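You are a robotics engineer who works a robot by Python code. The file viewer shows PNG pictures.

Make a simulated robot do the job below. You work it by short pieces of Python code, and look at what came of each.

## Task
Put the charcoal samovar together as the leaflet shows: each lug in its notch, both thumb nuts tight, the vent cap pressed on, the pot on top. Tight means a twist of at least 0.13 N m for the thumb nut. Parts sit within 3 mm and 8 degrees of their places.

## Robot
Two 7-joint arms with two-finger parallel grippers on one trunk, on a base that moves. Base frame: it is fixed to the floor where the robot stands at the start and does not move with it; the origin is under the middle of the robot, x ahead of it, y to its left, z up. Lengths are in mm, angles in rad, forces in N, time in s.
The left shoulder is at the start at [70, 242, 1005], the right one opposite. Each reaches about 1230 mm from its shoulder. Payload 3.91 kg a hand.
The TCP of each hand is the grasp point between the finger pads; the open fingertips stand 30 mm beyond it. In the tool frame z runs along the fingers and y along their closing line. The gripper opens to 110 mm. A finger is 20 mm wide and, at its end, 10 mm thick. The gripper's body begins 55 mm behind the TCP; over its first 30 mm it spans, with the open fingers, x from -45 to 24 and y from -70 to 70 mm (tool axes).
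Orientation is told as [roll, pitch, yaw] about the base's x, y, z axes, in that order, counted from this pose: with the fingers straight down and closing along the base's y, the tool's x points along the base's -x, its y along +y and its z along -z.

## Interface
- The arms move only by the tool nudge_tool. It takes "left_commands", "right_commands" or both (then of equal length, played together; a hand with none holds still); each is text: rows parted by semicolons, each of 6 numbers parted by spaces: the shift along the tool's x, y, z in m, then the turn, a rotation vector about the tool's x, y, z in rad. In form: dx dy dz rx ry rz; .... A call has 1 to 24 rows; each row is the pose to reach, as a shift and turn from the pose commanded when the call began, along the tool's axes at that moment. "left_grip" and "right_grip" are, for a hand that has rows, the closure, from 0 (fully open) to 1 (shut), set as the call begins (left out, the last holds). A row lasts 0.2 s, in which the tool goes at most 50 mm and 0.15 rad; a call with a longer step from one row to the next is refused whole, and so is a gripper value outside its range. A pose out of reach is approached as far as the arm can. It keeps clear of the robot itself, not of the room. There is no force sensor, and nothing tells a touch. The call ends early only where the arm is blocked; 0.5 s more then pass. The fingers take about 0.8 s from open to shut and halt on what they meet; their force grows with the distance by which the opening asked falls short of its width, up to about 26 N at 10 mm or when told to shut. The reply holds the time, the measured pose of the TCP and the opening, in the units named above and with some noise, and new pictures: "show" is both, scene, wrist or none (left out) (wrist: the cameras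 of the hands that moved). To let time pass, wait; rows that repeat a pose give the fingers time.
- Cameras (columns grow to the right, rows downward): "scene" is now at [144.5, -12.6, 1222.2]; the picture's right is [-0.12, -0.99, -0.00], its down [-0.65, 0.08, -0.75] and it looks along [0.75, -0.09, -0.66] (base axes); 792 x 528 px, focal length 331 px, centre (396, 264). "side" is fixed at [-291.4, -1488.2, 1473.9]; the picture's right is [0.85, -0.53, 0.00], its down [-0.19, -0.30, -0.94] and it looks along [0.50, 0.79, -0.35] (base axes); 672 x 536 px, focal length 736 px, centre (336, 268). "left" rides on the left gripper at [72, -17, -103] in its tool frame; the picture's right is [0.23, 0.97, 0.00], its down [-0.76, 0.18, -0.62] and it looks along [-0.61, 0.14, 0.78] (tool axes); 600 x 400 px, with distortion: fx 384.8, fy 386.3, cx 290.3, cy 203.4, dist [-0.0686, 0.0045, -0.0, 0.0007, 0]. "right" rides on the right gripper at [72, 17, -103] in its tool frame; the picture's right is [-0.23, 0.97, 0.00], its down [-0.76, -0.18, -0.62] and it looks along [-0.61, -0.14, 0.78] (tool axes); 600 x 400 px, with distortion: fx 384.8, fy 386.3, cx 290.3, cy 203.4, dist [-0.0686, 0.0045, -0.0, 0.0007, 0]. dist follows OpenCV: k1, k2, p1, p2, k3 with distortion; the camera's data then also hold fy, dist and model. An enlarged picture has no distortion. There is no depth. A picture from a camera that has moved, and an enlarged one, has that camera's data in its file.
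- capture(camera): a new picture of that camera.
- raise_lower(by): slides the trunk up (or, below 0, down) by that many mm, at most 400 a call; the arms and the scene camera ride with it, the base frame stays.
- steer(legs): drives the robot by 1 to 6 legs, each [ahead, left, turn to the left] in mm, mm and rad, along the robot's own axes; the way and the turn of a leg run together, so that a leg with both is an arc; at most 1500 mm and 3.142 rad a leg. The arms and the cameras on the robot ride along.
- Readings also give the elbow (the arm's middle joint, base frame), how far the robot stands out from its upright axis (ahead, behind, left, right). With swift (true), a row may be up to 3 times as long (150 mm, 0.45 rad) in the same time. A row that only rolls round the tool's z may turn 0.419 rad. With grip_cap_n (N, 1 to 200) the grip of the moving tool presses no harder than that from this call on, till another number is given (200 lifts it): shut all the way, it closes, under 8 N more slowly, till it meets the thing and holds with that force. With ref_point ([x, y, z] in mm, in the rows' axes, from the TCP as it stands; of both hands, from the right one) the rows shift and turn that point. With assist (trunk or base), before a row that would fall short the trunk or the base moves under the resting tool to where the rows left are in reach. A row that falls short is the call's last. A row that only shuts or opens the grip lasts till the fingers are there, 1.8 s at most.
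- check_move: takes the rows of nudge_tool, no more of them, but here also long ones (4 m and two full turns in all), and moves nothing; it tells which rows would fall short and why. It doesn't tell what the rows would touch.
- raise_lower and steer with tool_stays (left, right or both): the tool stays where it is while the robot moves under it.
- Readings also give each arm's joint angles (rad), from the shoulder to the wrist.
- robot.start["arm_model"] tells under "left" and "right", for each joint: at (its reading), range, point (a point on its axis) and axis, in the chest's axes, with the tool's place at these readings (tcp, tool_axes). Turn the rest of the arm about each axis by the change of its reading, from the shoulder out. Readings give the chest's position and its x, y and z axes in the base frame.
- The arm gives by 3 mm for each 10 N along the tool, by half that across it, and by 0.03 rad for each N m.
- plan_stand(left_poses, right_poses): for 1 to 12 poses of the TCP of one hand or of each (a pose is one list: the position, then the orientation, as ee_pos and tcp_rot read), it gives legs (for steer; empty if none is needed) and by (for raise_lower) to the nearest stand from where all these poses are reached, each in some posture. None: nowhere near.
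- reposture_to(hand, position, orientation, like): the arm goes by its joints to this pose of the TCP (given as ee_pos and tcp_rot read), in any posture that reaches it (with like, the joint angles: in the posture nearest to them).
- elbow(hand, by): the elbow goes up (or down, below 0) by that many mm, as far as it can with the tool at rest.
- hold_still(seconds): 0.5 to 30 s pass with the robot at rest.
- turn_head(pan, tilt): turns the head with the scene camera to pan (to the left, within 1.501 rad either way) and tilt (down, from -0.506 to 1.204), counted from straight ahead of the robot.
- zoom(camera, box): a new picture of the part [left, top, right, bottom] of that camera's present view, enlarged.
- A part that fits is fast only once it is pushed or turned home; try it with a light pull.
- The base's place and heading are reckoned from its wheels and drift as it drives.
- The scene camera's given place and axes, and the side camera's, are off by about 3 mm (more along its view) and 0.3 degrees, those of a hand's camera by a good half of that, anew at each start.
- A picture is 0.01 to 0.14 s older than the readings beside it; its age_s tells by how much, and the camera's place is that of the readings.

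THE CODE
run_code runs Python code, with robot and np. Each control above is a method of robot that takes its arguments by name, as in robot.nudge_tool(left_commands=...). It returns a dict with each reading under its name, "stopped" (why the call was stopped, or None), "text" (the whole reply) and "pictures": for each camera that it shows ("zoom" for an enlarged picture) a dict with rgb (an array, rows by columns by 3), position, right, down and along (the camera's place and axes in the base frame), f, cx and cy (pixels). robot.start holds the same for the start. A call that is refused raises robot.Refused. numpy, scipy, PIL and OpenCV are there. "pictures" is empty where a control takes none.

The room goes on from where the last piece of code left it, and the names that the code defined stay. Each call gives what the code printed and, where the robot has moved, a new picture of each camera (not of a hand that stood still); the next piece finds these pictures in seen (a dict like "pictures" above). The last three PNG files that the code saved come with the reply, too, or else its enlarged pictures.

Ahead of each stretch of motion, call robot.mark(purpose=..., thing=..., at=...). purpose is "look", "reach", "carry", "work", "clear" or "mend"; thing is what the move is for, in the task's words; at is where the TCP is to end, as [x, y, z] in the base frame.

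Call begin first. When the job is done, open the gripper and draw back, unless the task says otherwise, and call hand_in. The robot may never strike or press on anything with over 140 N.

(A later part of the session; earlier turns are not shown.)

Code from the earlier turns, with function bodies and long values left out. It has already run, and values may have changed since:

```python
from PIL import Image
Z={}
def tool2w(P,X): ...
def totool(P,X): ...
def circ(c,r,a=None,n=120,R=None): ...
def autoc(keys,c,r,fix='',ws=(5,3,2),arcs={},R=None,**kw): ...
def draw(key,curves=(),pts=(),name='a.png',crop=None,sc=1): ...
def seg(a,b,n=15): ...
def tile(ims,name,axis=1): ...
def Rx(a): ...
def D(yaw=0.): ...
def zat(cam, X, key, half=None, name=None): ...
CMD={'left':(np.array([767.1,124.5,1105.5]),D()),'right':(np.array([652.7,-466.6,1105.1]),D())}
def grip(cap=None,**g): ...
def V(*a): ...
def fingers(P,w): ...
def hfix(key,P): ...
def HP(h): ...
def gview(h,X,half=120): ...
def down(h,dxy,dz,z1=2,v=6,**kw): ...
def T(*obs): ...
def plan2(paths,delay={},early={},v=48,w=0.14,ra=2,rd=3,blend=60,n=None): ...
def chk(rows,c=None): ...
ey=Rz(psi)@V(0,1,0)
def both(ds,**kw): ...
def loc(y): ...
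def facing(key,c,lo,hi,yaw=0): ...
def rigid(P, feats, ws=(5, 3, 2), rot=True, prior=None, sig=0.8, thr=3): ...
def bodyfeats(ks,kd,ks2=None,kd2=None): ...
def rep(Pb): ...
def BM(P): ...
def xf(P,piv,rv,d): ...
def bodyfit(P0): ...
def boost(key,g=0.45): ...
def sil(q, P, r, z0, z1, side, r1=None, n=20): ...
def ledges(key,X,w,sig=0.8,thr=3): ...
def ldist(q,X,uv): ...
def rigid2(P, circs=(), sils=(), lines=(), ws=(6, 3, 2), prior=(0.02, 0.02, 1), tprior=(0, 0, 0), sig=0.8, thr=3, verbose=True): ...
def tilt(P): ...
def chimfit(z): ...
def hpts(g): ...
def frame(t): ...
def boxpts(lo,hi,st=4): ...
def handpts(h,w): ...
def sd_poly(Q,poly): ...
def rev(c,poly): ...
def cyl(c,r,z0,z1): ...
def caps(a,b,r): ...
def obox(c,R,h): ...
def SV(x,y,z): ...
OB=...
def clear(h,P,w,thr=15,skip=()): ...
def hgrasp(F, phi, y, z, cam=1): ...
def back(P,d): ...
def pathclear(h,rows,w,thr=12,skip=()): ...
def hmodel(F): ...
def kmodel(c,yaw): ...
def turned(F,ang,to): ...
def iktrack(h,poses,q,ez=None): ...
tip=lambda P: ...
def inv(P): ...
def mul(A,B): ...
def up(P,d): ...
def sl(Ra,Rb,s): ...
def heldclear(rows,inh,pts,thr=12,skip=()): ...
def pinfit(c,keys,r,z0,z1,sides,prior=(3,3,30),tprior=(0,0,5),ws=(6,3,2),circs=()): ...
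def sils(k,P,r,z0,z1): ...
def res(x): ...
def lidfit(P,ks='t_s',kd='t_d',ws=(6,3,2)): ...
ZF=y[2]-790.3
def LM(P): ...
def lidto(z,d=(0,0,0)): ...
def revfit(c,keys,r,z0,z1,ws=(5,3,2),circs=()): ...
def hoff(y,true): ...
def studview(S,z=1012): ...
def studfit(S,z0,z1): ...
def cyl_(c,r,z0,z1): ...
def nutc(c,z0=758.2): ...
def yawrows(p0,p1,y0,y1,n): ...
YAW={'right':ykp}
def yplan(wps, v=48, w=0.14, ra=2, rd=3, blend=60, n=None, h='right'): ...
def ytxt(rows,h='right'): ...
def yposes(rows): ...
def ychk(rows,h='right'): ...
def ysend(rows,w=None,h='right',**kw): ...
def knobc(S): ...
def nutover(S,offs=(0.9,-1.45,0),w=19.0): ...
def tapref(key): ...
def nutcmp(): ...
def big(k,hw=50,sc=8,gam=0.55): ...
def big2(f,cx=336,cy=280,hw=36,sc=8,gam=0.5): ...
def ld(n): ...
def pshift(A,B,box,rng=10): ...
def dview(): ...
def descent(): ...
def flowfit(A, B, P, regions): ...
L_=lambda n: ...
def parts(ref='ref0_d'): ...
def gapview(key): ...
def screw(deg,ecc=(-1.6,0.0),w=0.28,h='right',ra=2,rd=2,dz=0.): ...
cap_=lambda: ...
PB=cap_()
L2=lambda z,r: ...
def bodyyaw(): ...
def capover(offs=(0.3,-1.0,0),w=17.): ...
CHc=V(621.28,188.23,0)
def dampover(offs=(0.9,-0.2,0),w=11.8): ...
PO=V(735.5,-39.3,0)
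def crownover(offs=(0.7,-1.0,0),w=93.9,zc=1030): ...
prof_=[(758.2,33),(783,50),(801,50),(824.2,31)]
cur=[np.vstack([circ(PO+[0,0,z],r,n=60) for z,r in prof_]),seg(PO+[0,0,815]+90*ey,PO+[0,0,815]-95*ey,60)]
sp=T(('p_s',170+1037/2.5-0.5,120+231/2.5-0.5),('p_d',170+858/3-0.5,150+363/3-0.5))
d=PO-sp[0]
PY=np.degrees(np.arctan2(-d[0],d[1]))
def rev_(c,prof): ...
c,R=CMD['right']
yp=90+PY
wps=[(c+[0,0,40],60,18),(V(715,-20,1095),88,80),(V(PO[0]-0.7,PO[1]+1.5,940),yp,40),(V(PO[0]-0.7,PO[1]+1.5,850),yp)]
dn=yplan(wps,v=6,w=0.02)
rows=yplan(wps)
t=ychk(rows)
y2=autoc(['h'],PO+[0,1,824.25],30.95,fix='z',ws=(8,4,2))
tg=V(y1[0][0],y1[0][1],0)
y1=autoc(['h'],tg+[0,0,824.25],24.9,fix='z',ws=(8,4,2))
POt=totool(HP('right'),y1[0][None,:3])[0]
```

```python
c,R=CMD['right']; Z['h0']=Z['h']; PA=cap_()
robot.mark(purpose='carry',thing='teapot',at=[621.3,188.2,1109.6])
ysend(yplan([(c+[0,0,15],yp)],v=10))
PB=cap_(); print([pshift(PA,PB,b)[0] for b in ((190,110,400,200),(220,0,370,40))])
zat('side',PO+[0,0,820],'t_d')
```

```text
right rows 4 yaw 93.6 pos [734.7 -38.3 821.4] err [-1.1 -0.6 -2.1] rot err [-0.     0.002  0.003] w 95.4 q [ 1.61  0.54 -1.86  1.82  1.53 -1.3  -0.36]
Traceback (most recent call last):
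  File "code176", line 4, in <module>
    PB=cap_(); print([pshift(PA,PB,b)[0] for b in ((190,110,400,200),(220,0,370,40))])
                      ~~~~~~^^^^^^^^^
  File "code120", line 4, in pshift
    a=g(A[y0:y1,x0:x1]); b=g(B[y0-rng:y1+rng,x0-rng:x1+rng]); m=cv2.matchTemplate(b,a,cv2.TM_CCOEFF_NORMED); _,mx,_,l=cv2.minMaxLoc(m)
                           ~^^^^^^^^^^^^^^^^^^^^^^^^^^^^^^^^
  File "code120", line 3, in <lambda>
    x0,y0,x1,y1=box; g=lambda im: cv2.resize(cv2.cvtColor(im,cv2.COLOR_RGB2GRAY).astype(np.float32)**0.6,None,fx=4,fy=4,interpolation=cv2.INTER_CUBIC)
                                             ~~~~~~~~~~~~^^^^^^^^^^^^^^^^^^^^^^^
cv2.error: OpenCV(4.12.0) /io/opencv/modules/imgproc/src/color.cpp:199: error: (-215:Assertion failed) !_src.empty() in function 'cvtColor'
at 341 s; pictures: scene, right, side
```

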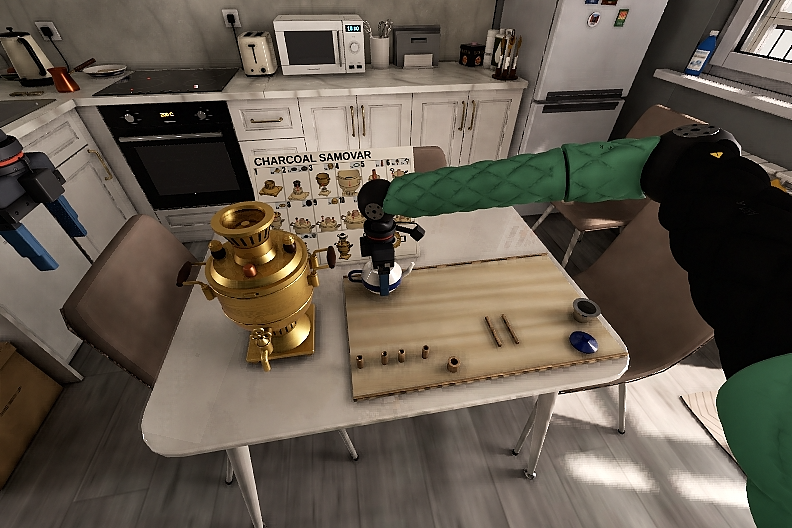

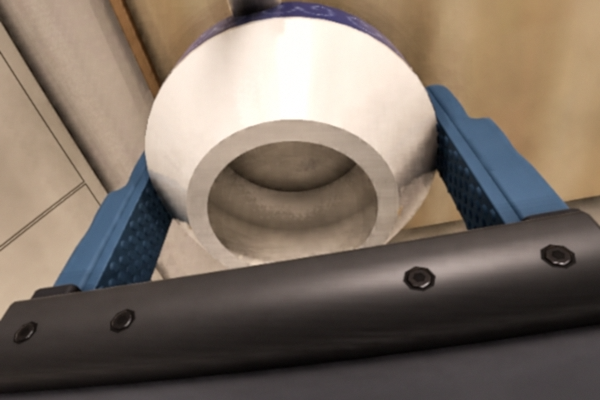

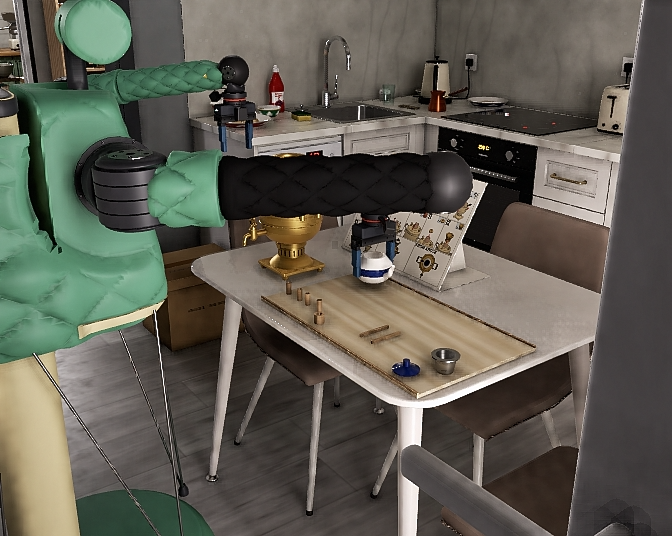

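```python
print(pshift(PA,PB,(190,110,400,200)))
c,R=CMD['right']; OB.pop('pot')
ypp=93.8; e=D(np.radians(ypp))@(POt*[1,1,0]); tgt=V(CHc[0]-e[0]-0.5,CHc[1]-e[1]+1.1,1118.5); print(tgt)
wps=[(V(728,-42,1000),yp,50),(V(700,-15,1140),yp,70),(tgt+[0,0,21],ypp,16),(tgt,ypp)]
dn=yplan(wps,v=6,w=0.02); print(pathclear('right',yposes(dn),96,thr=25))
hp=np.vstack([circ(V(0,0,POt[2]+z),r,n=40) for z,r in ((0,31),(22,50),(42,50),(66,31))]+[V(-84,0,POt[2]+np.float64(z))[None] for z in (8,20,32,44)]+[V(84,0,POt[2]+6)[None],V(65,0,POt[2]+40)[None]])
best={}
for P in yposes(dn):
    X=tool2w(P,hp)
    for on,f in OB.items():
        d=f(X).min()
        if d<25 and on not in('board','table'): best[on]=min(best.get(on,99),round(float(d),1))
print(best)
rows=yplan(wps,v=36,ra=3,rd=4); t=ychk(rows); print(len(rows),t[:300])
def potover(offs=(0.5,-1.1,0),w=95.4,name='a.png'):
    gview('right',CHc+[0,0,1085],280); zat('scene',CHc+[0,0,1090],'t_s',80)
    P=(CMD['right'][0]+np.array(offs),CMD['right'][1]); hfix('h',P); ct=tool2w(P,POt[None])[0]; print('pot top model',ct)
    cur=[np.vstack([circ(ct,30.95,n=70),circ(ct-[0,0,22.3],49.5,n=90),circ(ct-[0,0,42],49.5,n=90),circ(ct-[0,0,66],30.5,n=70)]),np.vstack([circ(CHc+[0,0,1064.7],47.9,n=90),circ(CHc+[0,0,1064.7],34.8,n=70)]),fingers(P,w)]
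    tile([draw('t_s',cur,name=None,sc=1.6,crop=[80,40,720,500]),draw('t_d',cur,name=None,sc=3,crop=[170,150,510,390])],name,0)
if 'every row is in reach' in t and len(rows)<=24:
    ysend(rows); potover(name='e.png')
```

```text
(array([0., 0.]), 0.998)
[ 620.708  188.969 1118.5  ]
{('f+', 'crown'): (23.7, 91), ('f-', 'crown'): (23.7, 91)}
{'crown': 3.5}
19 every row is in reach
right rows 19 yaw 93.8 pos [ 619.8  188.7 1117.1] err [-0.9 -0.3 -1.4] rot err [-0.002  0.004 -0.001] w 95.4 q [ 1.92  0.21 -1.62  1.79  1.9  -1.52 -0.06]
pot top model [ 621.28  188.23 1134.25]
at 346 s; pictures: scene, right, side, e.png
```

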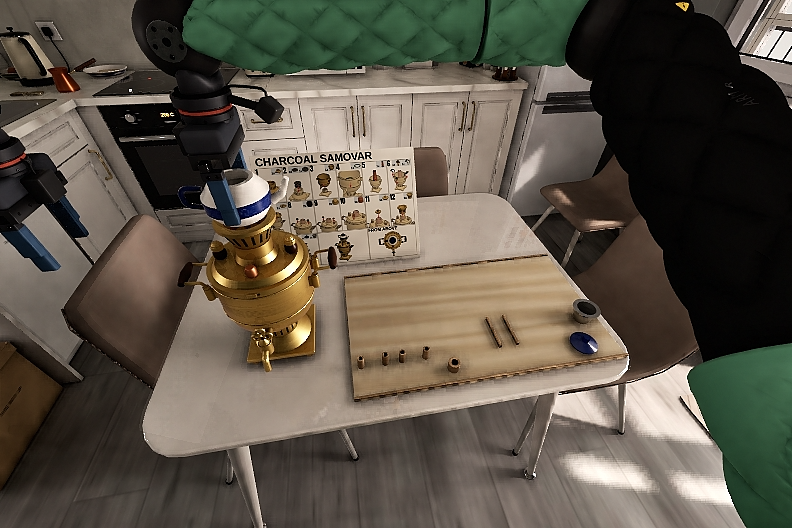

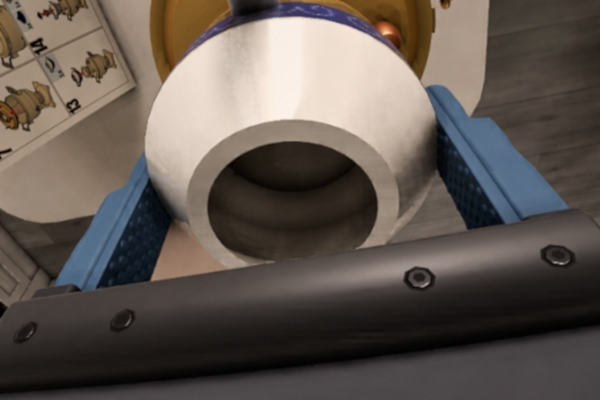

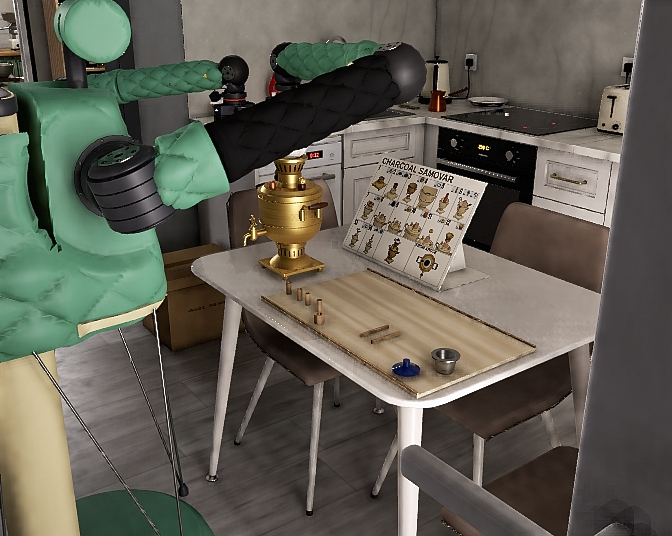

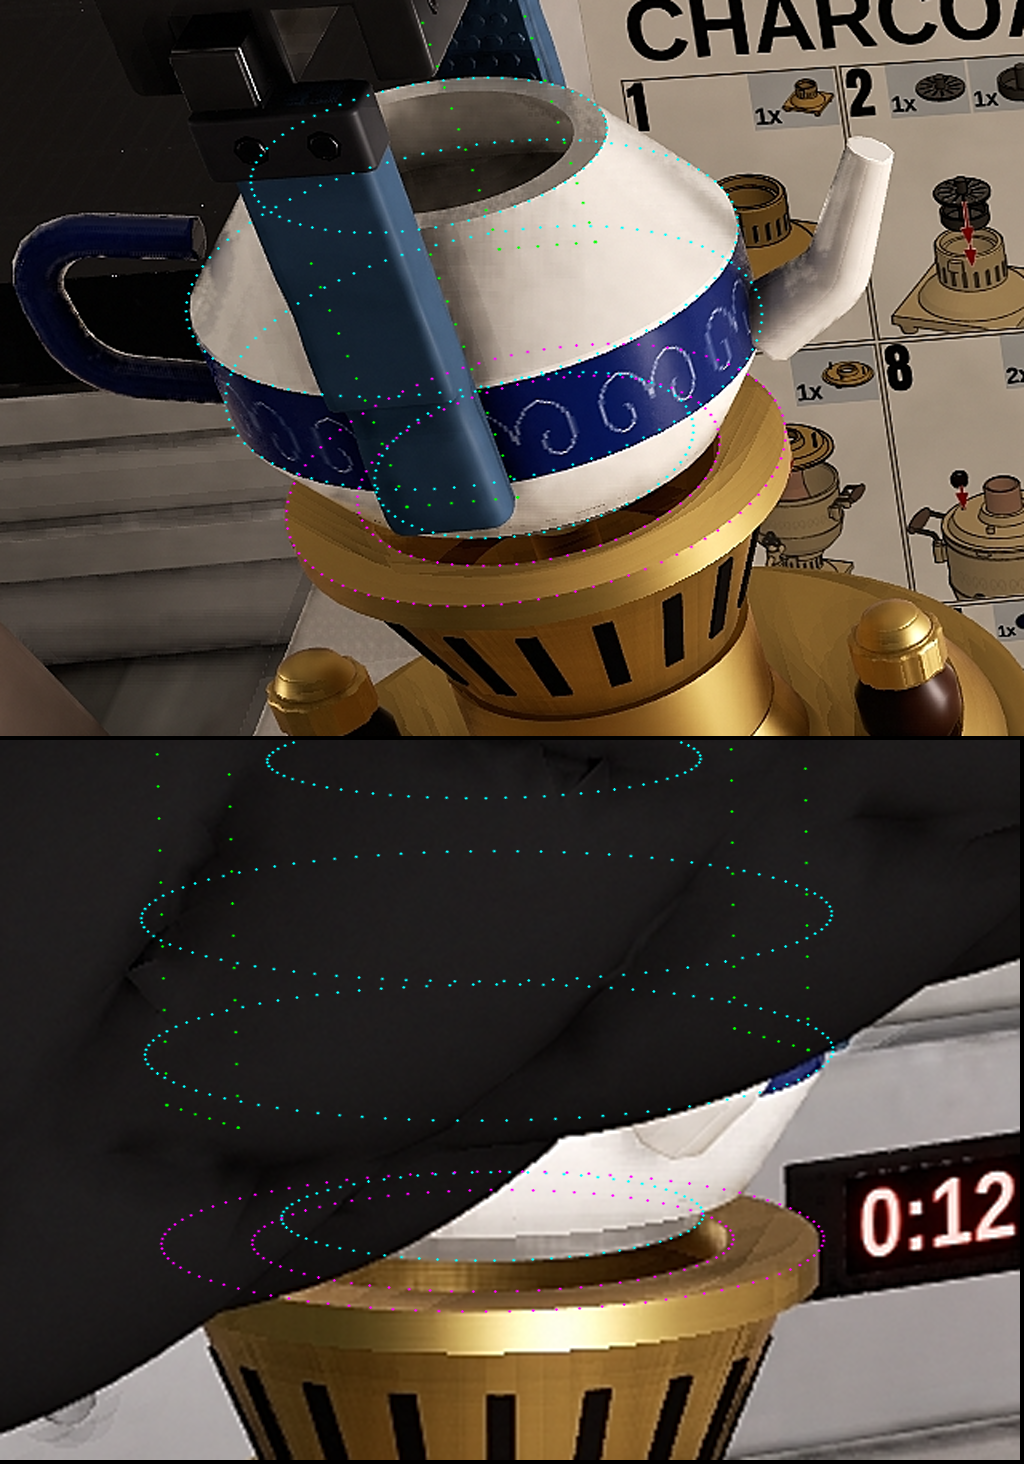

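```python
c,R=CMD['right']; zat('side',SV(0,0,870),'ref2_d',90)
ysend(yplan([(c+[-0.35,0.25,-1],ypp,0.6),(c+[-0.35,0.25,-8.3],ypp)],v=2.5))
potover(name='f.png'); parts('ref2_d')
```

```text
right rows 6 yaw 93.8 pos [ 620.   188.8 1108.7] err [-0.4 -0.4 -1.5] rot err [-0.     0.002 -0.001] w 95.4 q [ 1.91  0.21 -1.63  1.8   1.89 -1.5  -0.06]
pot top model [ 620.93  188.48 1125.95]
{'tap': [0.0, 0.0], 'baseL': [0.0, 0.0], 'baseF': [0.0, 0.0], 'handleR': [0.0, 0.0], 'lidlug': [0.0, 0.0], 'knobR': [0.0, 0.0], 'chim': [0.0, 0.0], 'vent': [0.0, 0.0]}
at 347 s; pictures: scene, right, side, f.png
```

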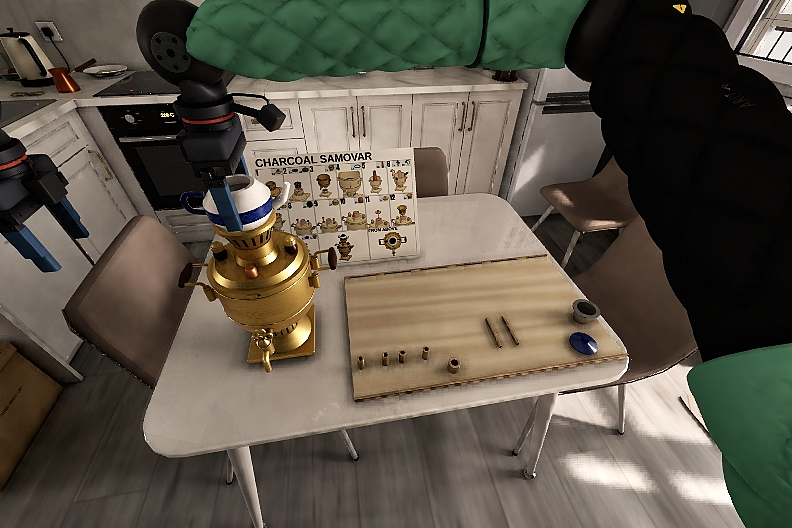

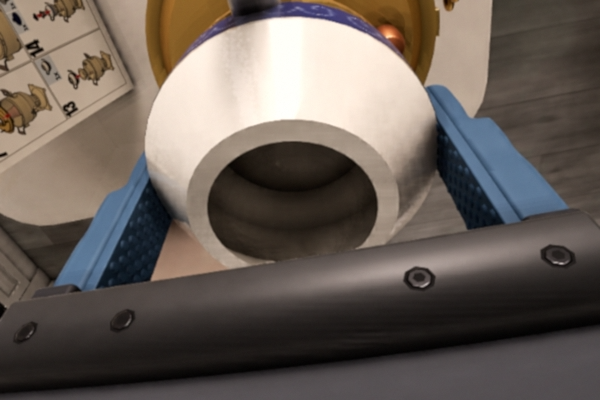

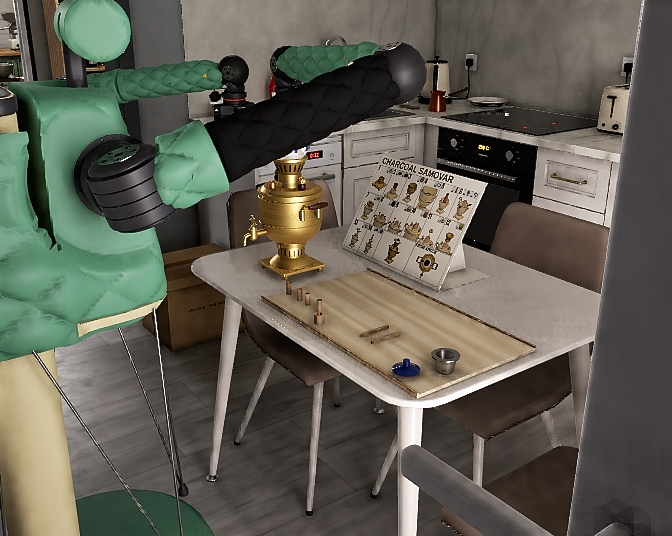

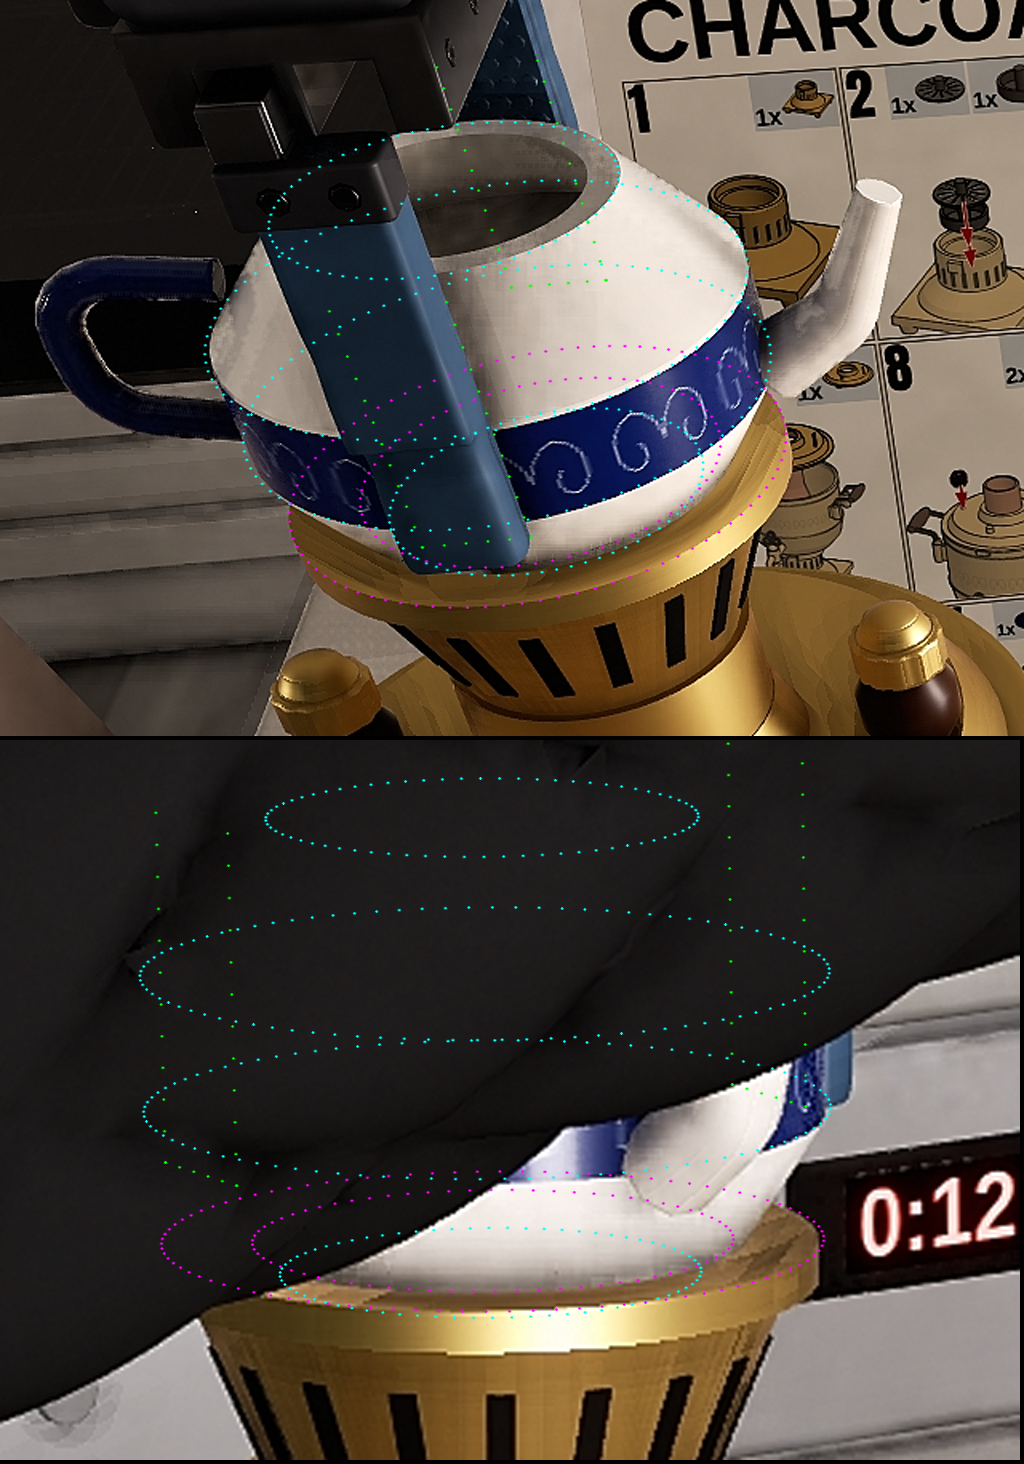

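```python
c,R=CMD['right']
robot.mark(purpose='clear',thing='teapot',at=[float(c[0]),float(c[1]),1170.])
ysend([(c+[0,0,-0.9],YAW['right'])],w=110)
potover((0.5,-1.1,0.),110,name='g.png')
PT1=autoc(['t_s'],V(620.9,188.5,1125.5),30.95,fix='r',ws=(5,3,2),arcs={}); print(PT1)
ST=V(594.27,-493.4,0); zat('side',ST+[-30,15,780],'s_d')
cur=[np.vstack([circ(ST+[0,0,794.7],28.9,n=60),circ(ST+[0,0,791.7],28.9,n=60),circ(ST+[0,0,758.2],19,n=60)]),np.vstack([circ(V(523.97,-457.95,z),r,n=50) for z,r in ((786.1,6.9),(774,6.9),(766,28.5),(763.5,28.5),(758.2,19))])]
Image.fromarray(draw('s_d',cur,name=None,sc=3,crop=[140,150,540,400])).save('e.png')
```

```text
right rows 1 yaw 93.8 pos [ 620.2  189.1 1107.5] err [-0.2 -0.1 -1.8] rot err [-0.002  0.004 -0.001] w 110.0 q [ 1.91  0.2  -1.63  1.8   1.89 -1.5  -0.06]
pot top model [ 620.93  188.48 1125.05]
(array([ 617.502,  187.649, 1126.113,   30.95 ]), 0.1, 61)
at 348 s; pictures: scene, right, side, g.png, e.png
```

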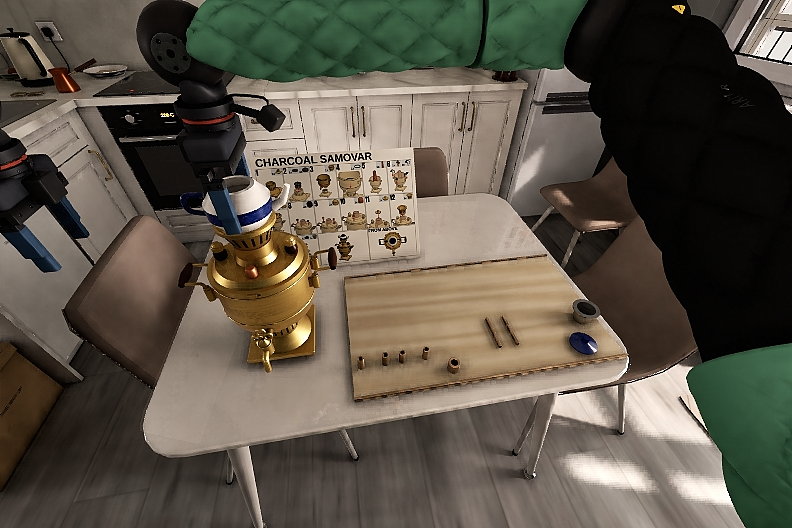

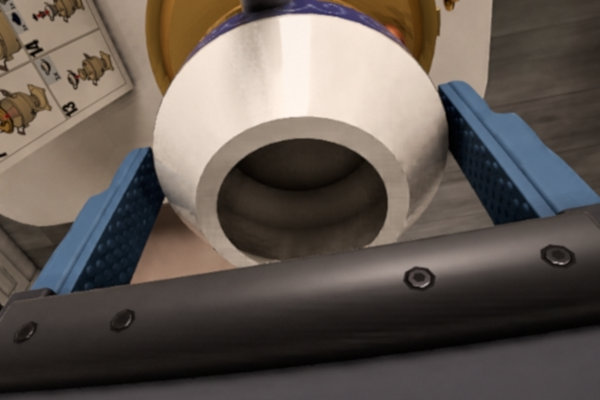

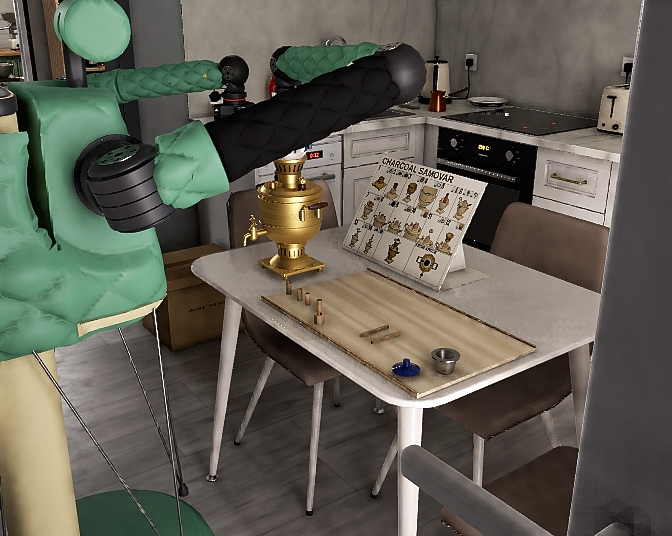

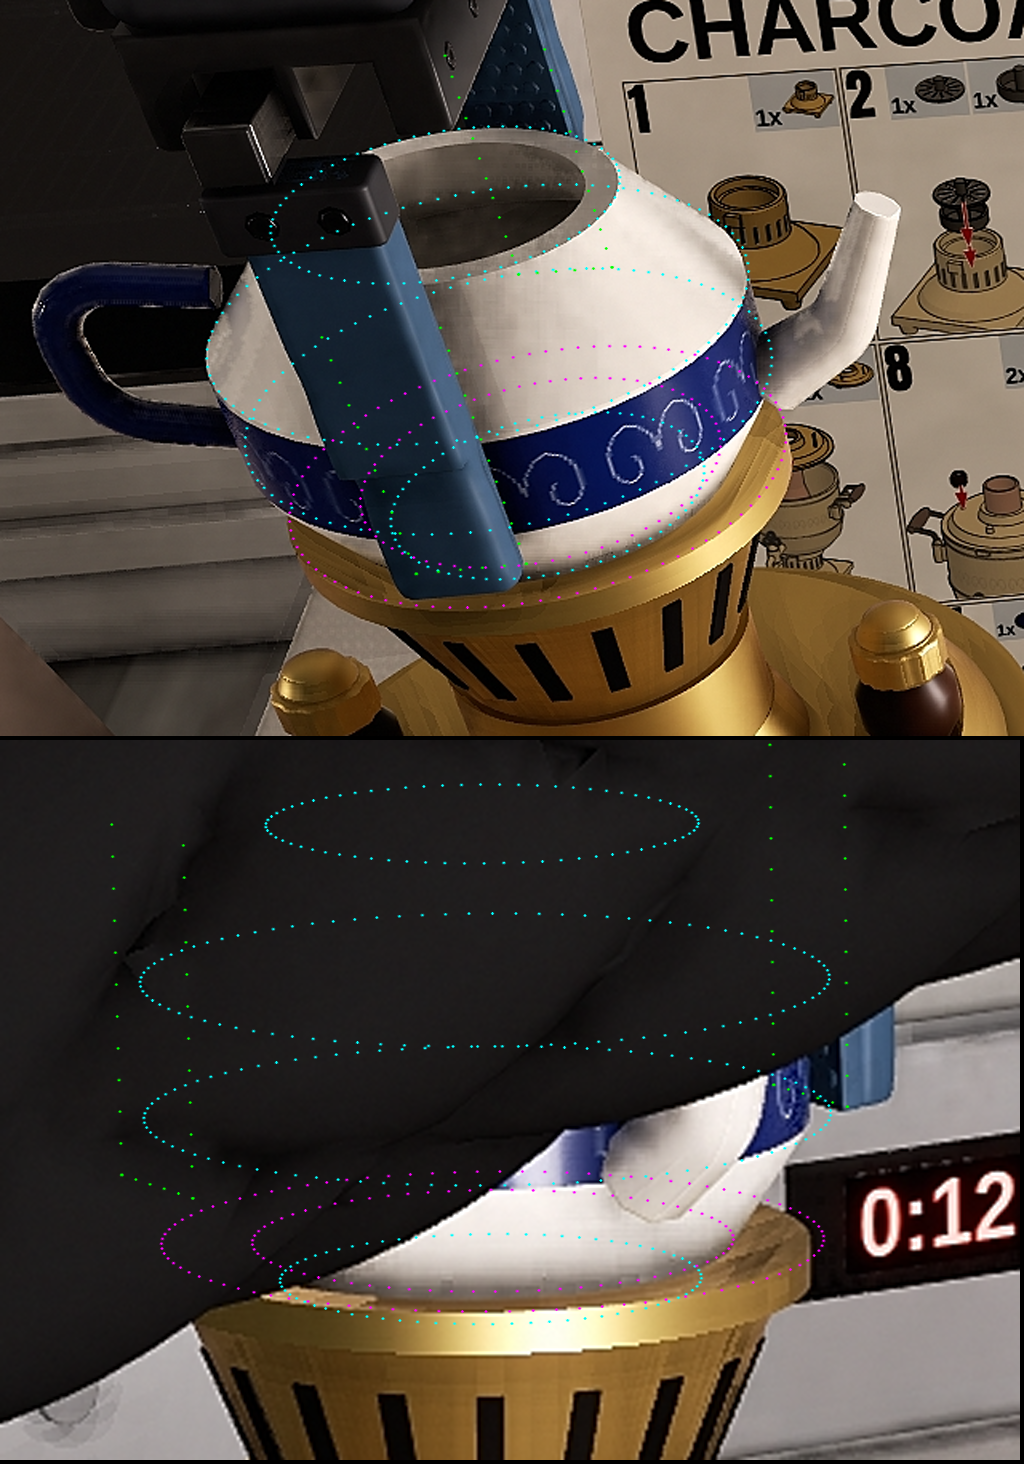

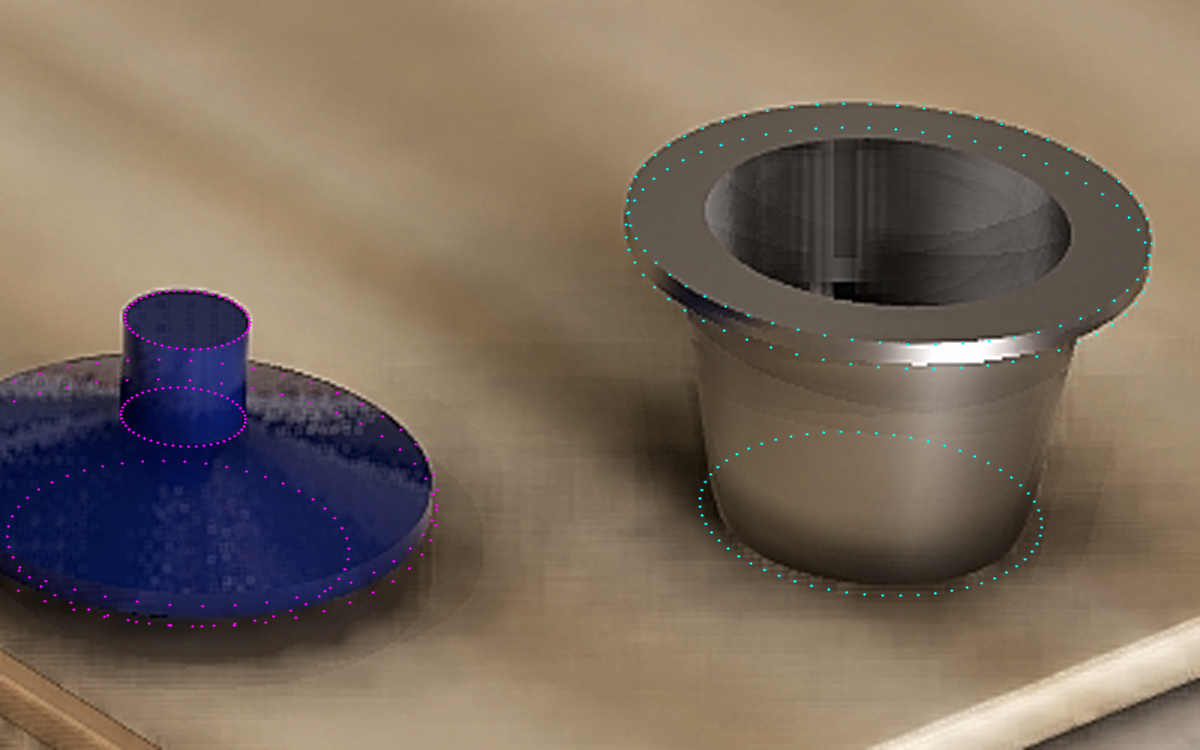

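```python
parts('ref2_d')
zat('side',CHc+[0,0,1030],'k_d'); zat('scene',CHc+[0,0,1030],'k_s',80)
cur=[np.vstack([circ(CHc+[0,0,1064.7],47.9,n=90),circ(CHc+[0,0,1000.9],31,n=70)]),circ(CHc+[0,0,1000.9+ZF],86,n=120)]
tile([draw('k_s',cur,name=None,sc=1.5),draw('k_d',cur,name=None,sc=3,crop=[140,150,540,430])],'e.png',0)
A=np.asarray(Z['ref2_d']['rgb']).astype(float);B=np.asarray(Z['now_d']['rgb']).astype(float)
tile([np.asarray(Z['now_d']['rgb']),np.clip(np.abs(A-B)*3,0,255).astype(np.uint8)],'f.png')
```

```text
{'tap': [0.0, 0.0], 'baseL': [0.0, 0.0], 'baseF': [0.0, 0.0], 'handleR': [0.0, 0.0], 'lidlug': [0.0, 0.0], 'knobR': [0.0, 0.0], 'chim': [-2.0, 0.25], 'vent': [0.0, 0.0]}
at 348 s; pictures: e.png, f.png
```

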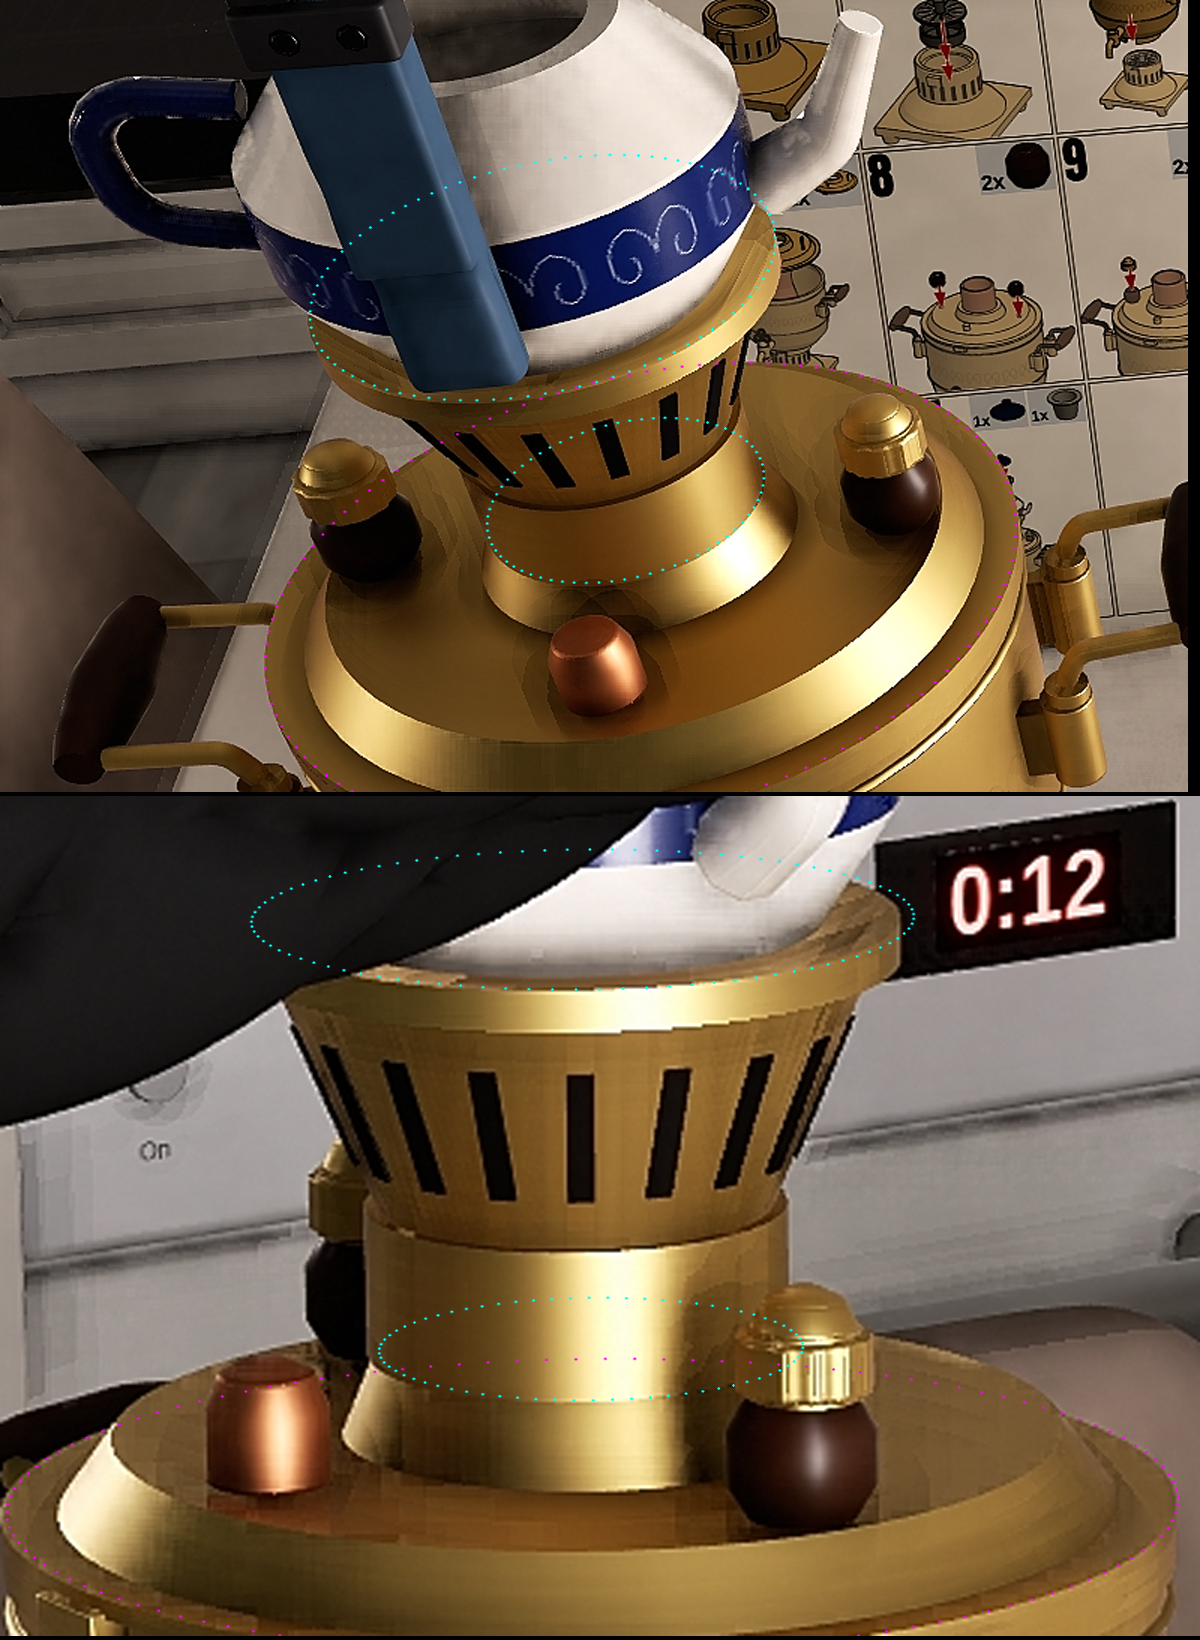

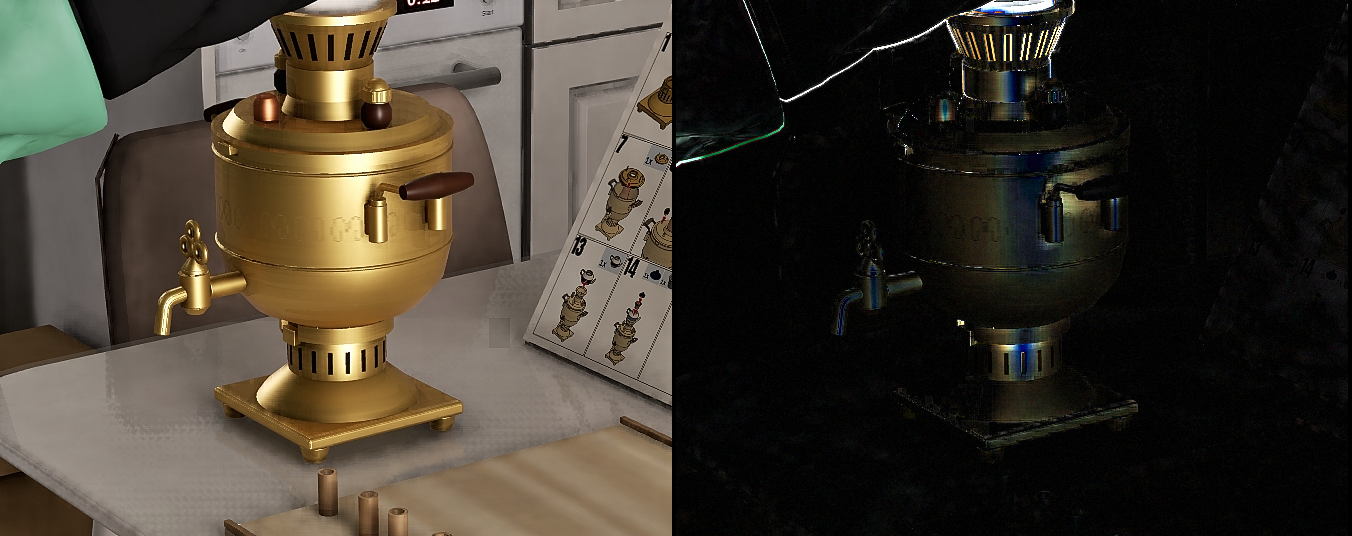

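```python
c,R=CMD['right']
robot.mark(purpose='mend',thing='teapot, slid 3 mm on release',at=[float(c[0]+0.9),float(c[1]),float(c[2])])
ysend([(c+[0.9,0,0],YAW['right'])]*6,w=0,grip_cap_n=6)
def stack(name='e.png'):
    zat('side',CHc+[0,0,1050],'k_d'); zat('scene',CHc+[0,0,1070],'k_s',80)
    cur=[np.vstack([circ(CHc+[0,0,1064.7],47.9,n=90),circ(CHc+[0,0,1000.9],31,n=70)]),np.vstack([circ(CHc+[0,0,1125.3-dz],r,n=90) for dz,r in((0,30.95),(22.3,49.3),(42,49.3))])]
    tile([draw('k_s',cur,name=None,sc=1.3),draw('k_d',cur,name=None,sc=3,crop=[170,100,510,430])],name,0)
stack()
```

```text
right rows 6 yaw 93.8 pos [ 619.9  189.7 1107.2] err [-1.4  0.5 -2.1] rot err [-0.002  0.001 -0.002] w 95.5 q [ 1.91  0.2  -1.63  1.8   1.89 -1.5  -0.06]
at 351 s; pictures: scene, right, side, e.png
```

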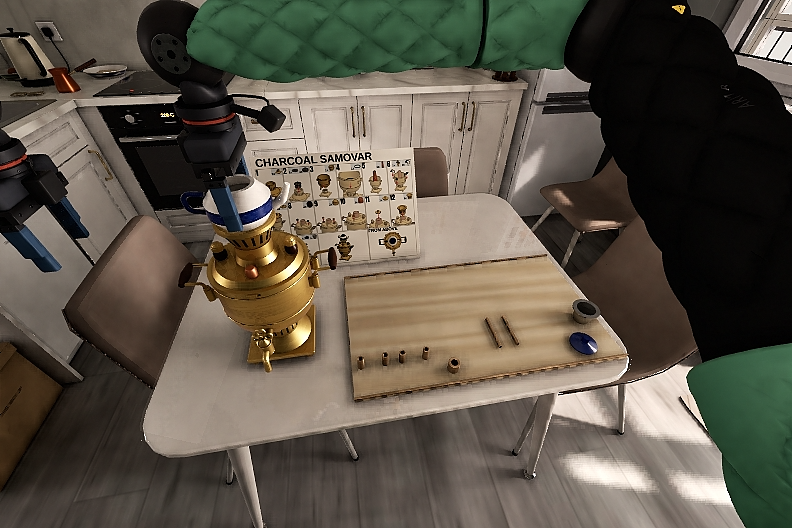

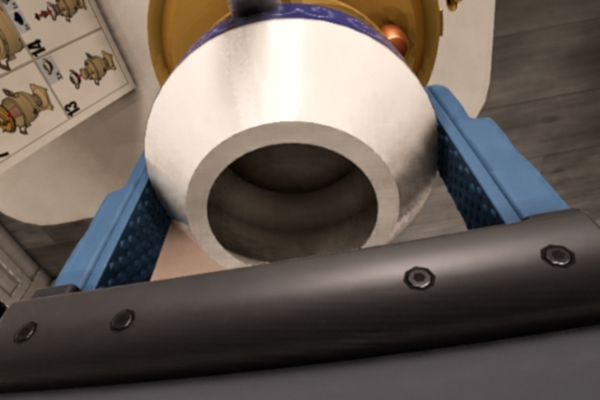

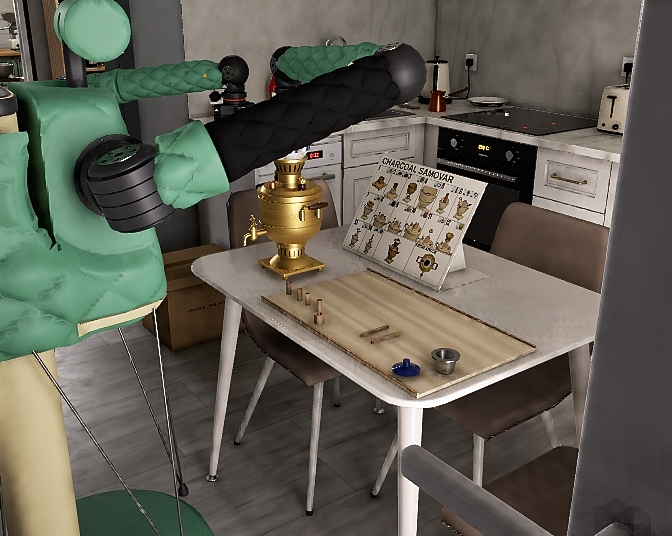

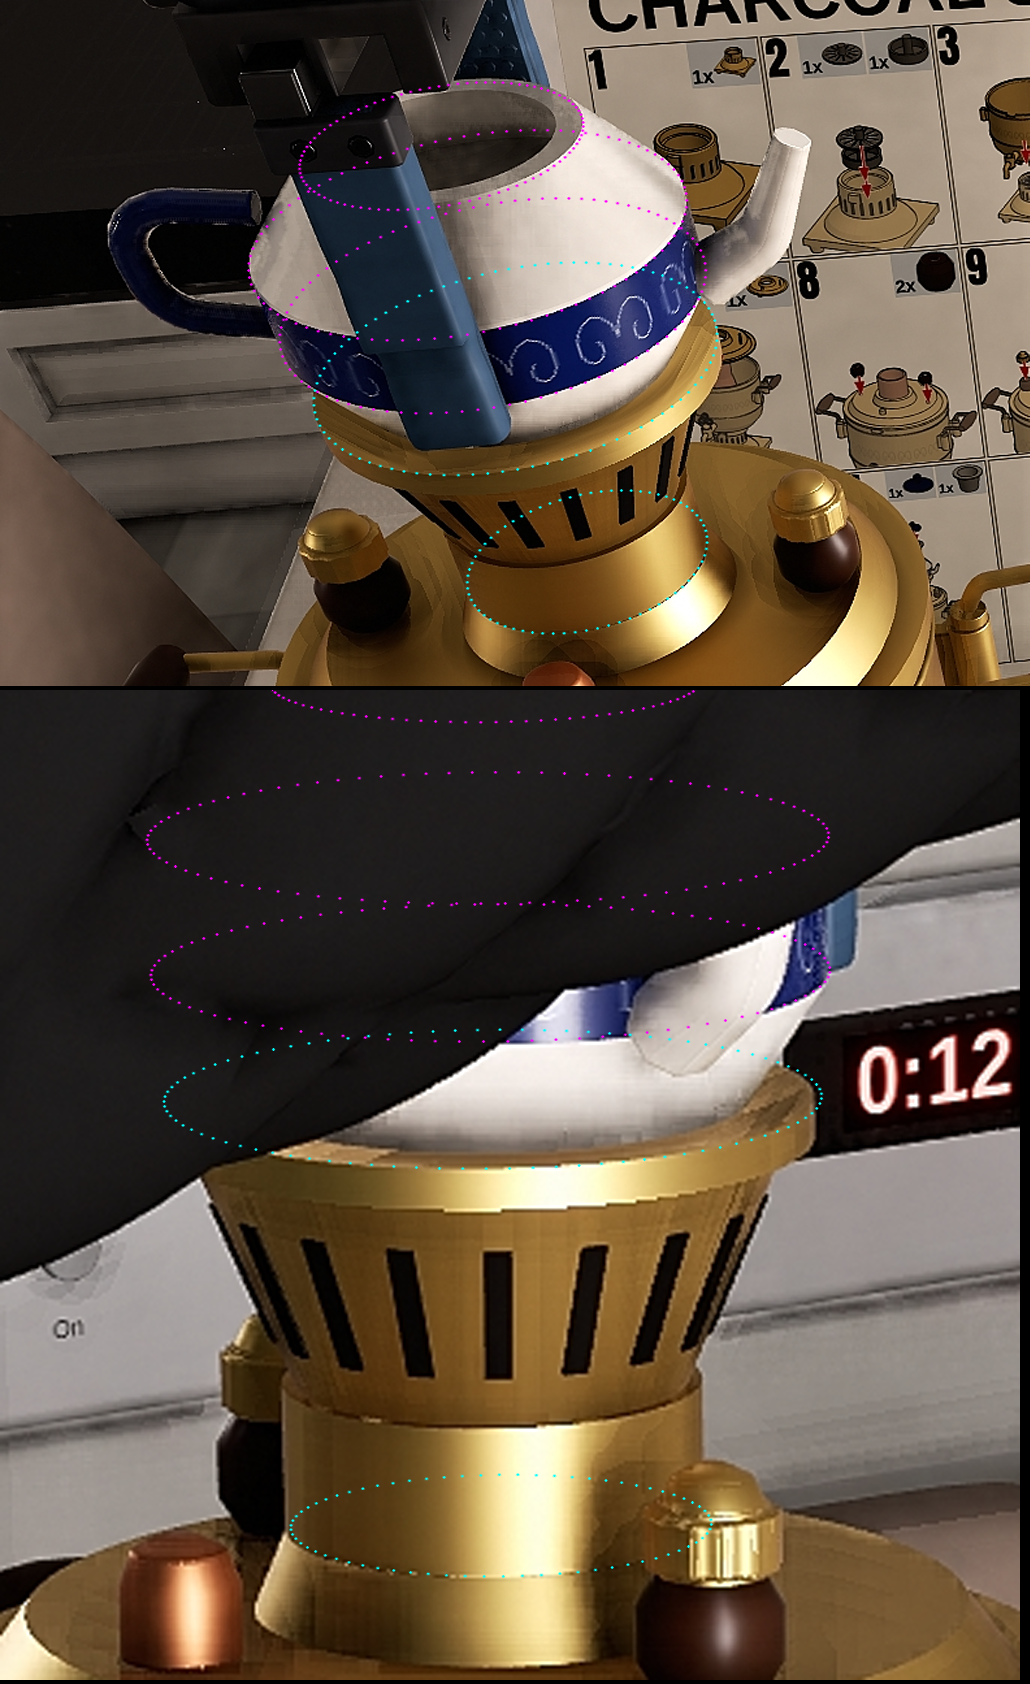

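```python
robot.mark(purpose='clear',thing='teapot',at=[float(CMD['right'][0][0]),float(CMD['right'][0][1]),1170.])
PA=cap_(); grip(right=101); PB=cap_(); print(pshift(PA,PB,(190,110,400,200),20))
stack('f.png')
```

```text
right rows 1 pos [ 620.9  187.8 1107.6] err [-0.4 -1.4 -1.7] rot err [-0.002  0.002 -0.002] w 100.3 q [ 1.91  0.2  -1.63  1.8   1.89 -1.51 -0.06] el [576.4, -316.2, 1324.6]
(array([ 0., -2.]), 0.999)
at 351 s; pictures: scene, right, side, f.png
```

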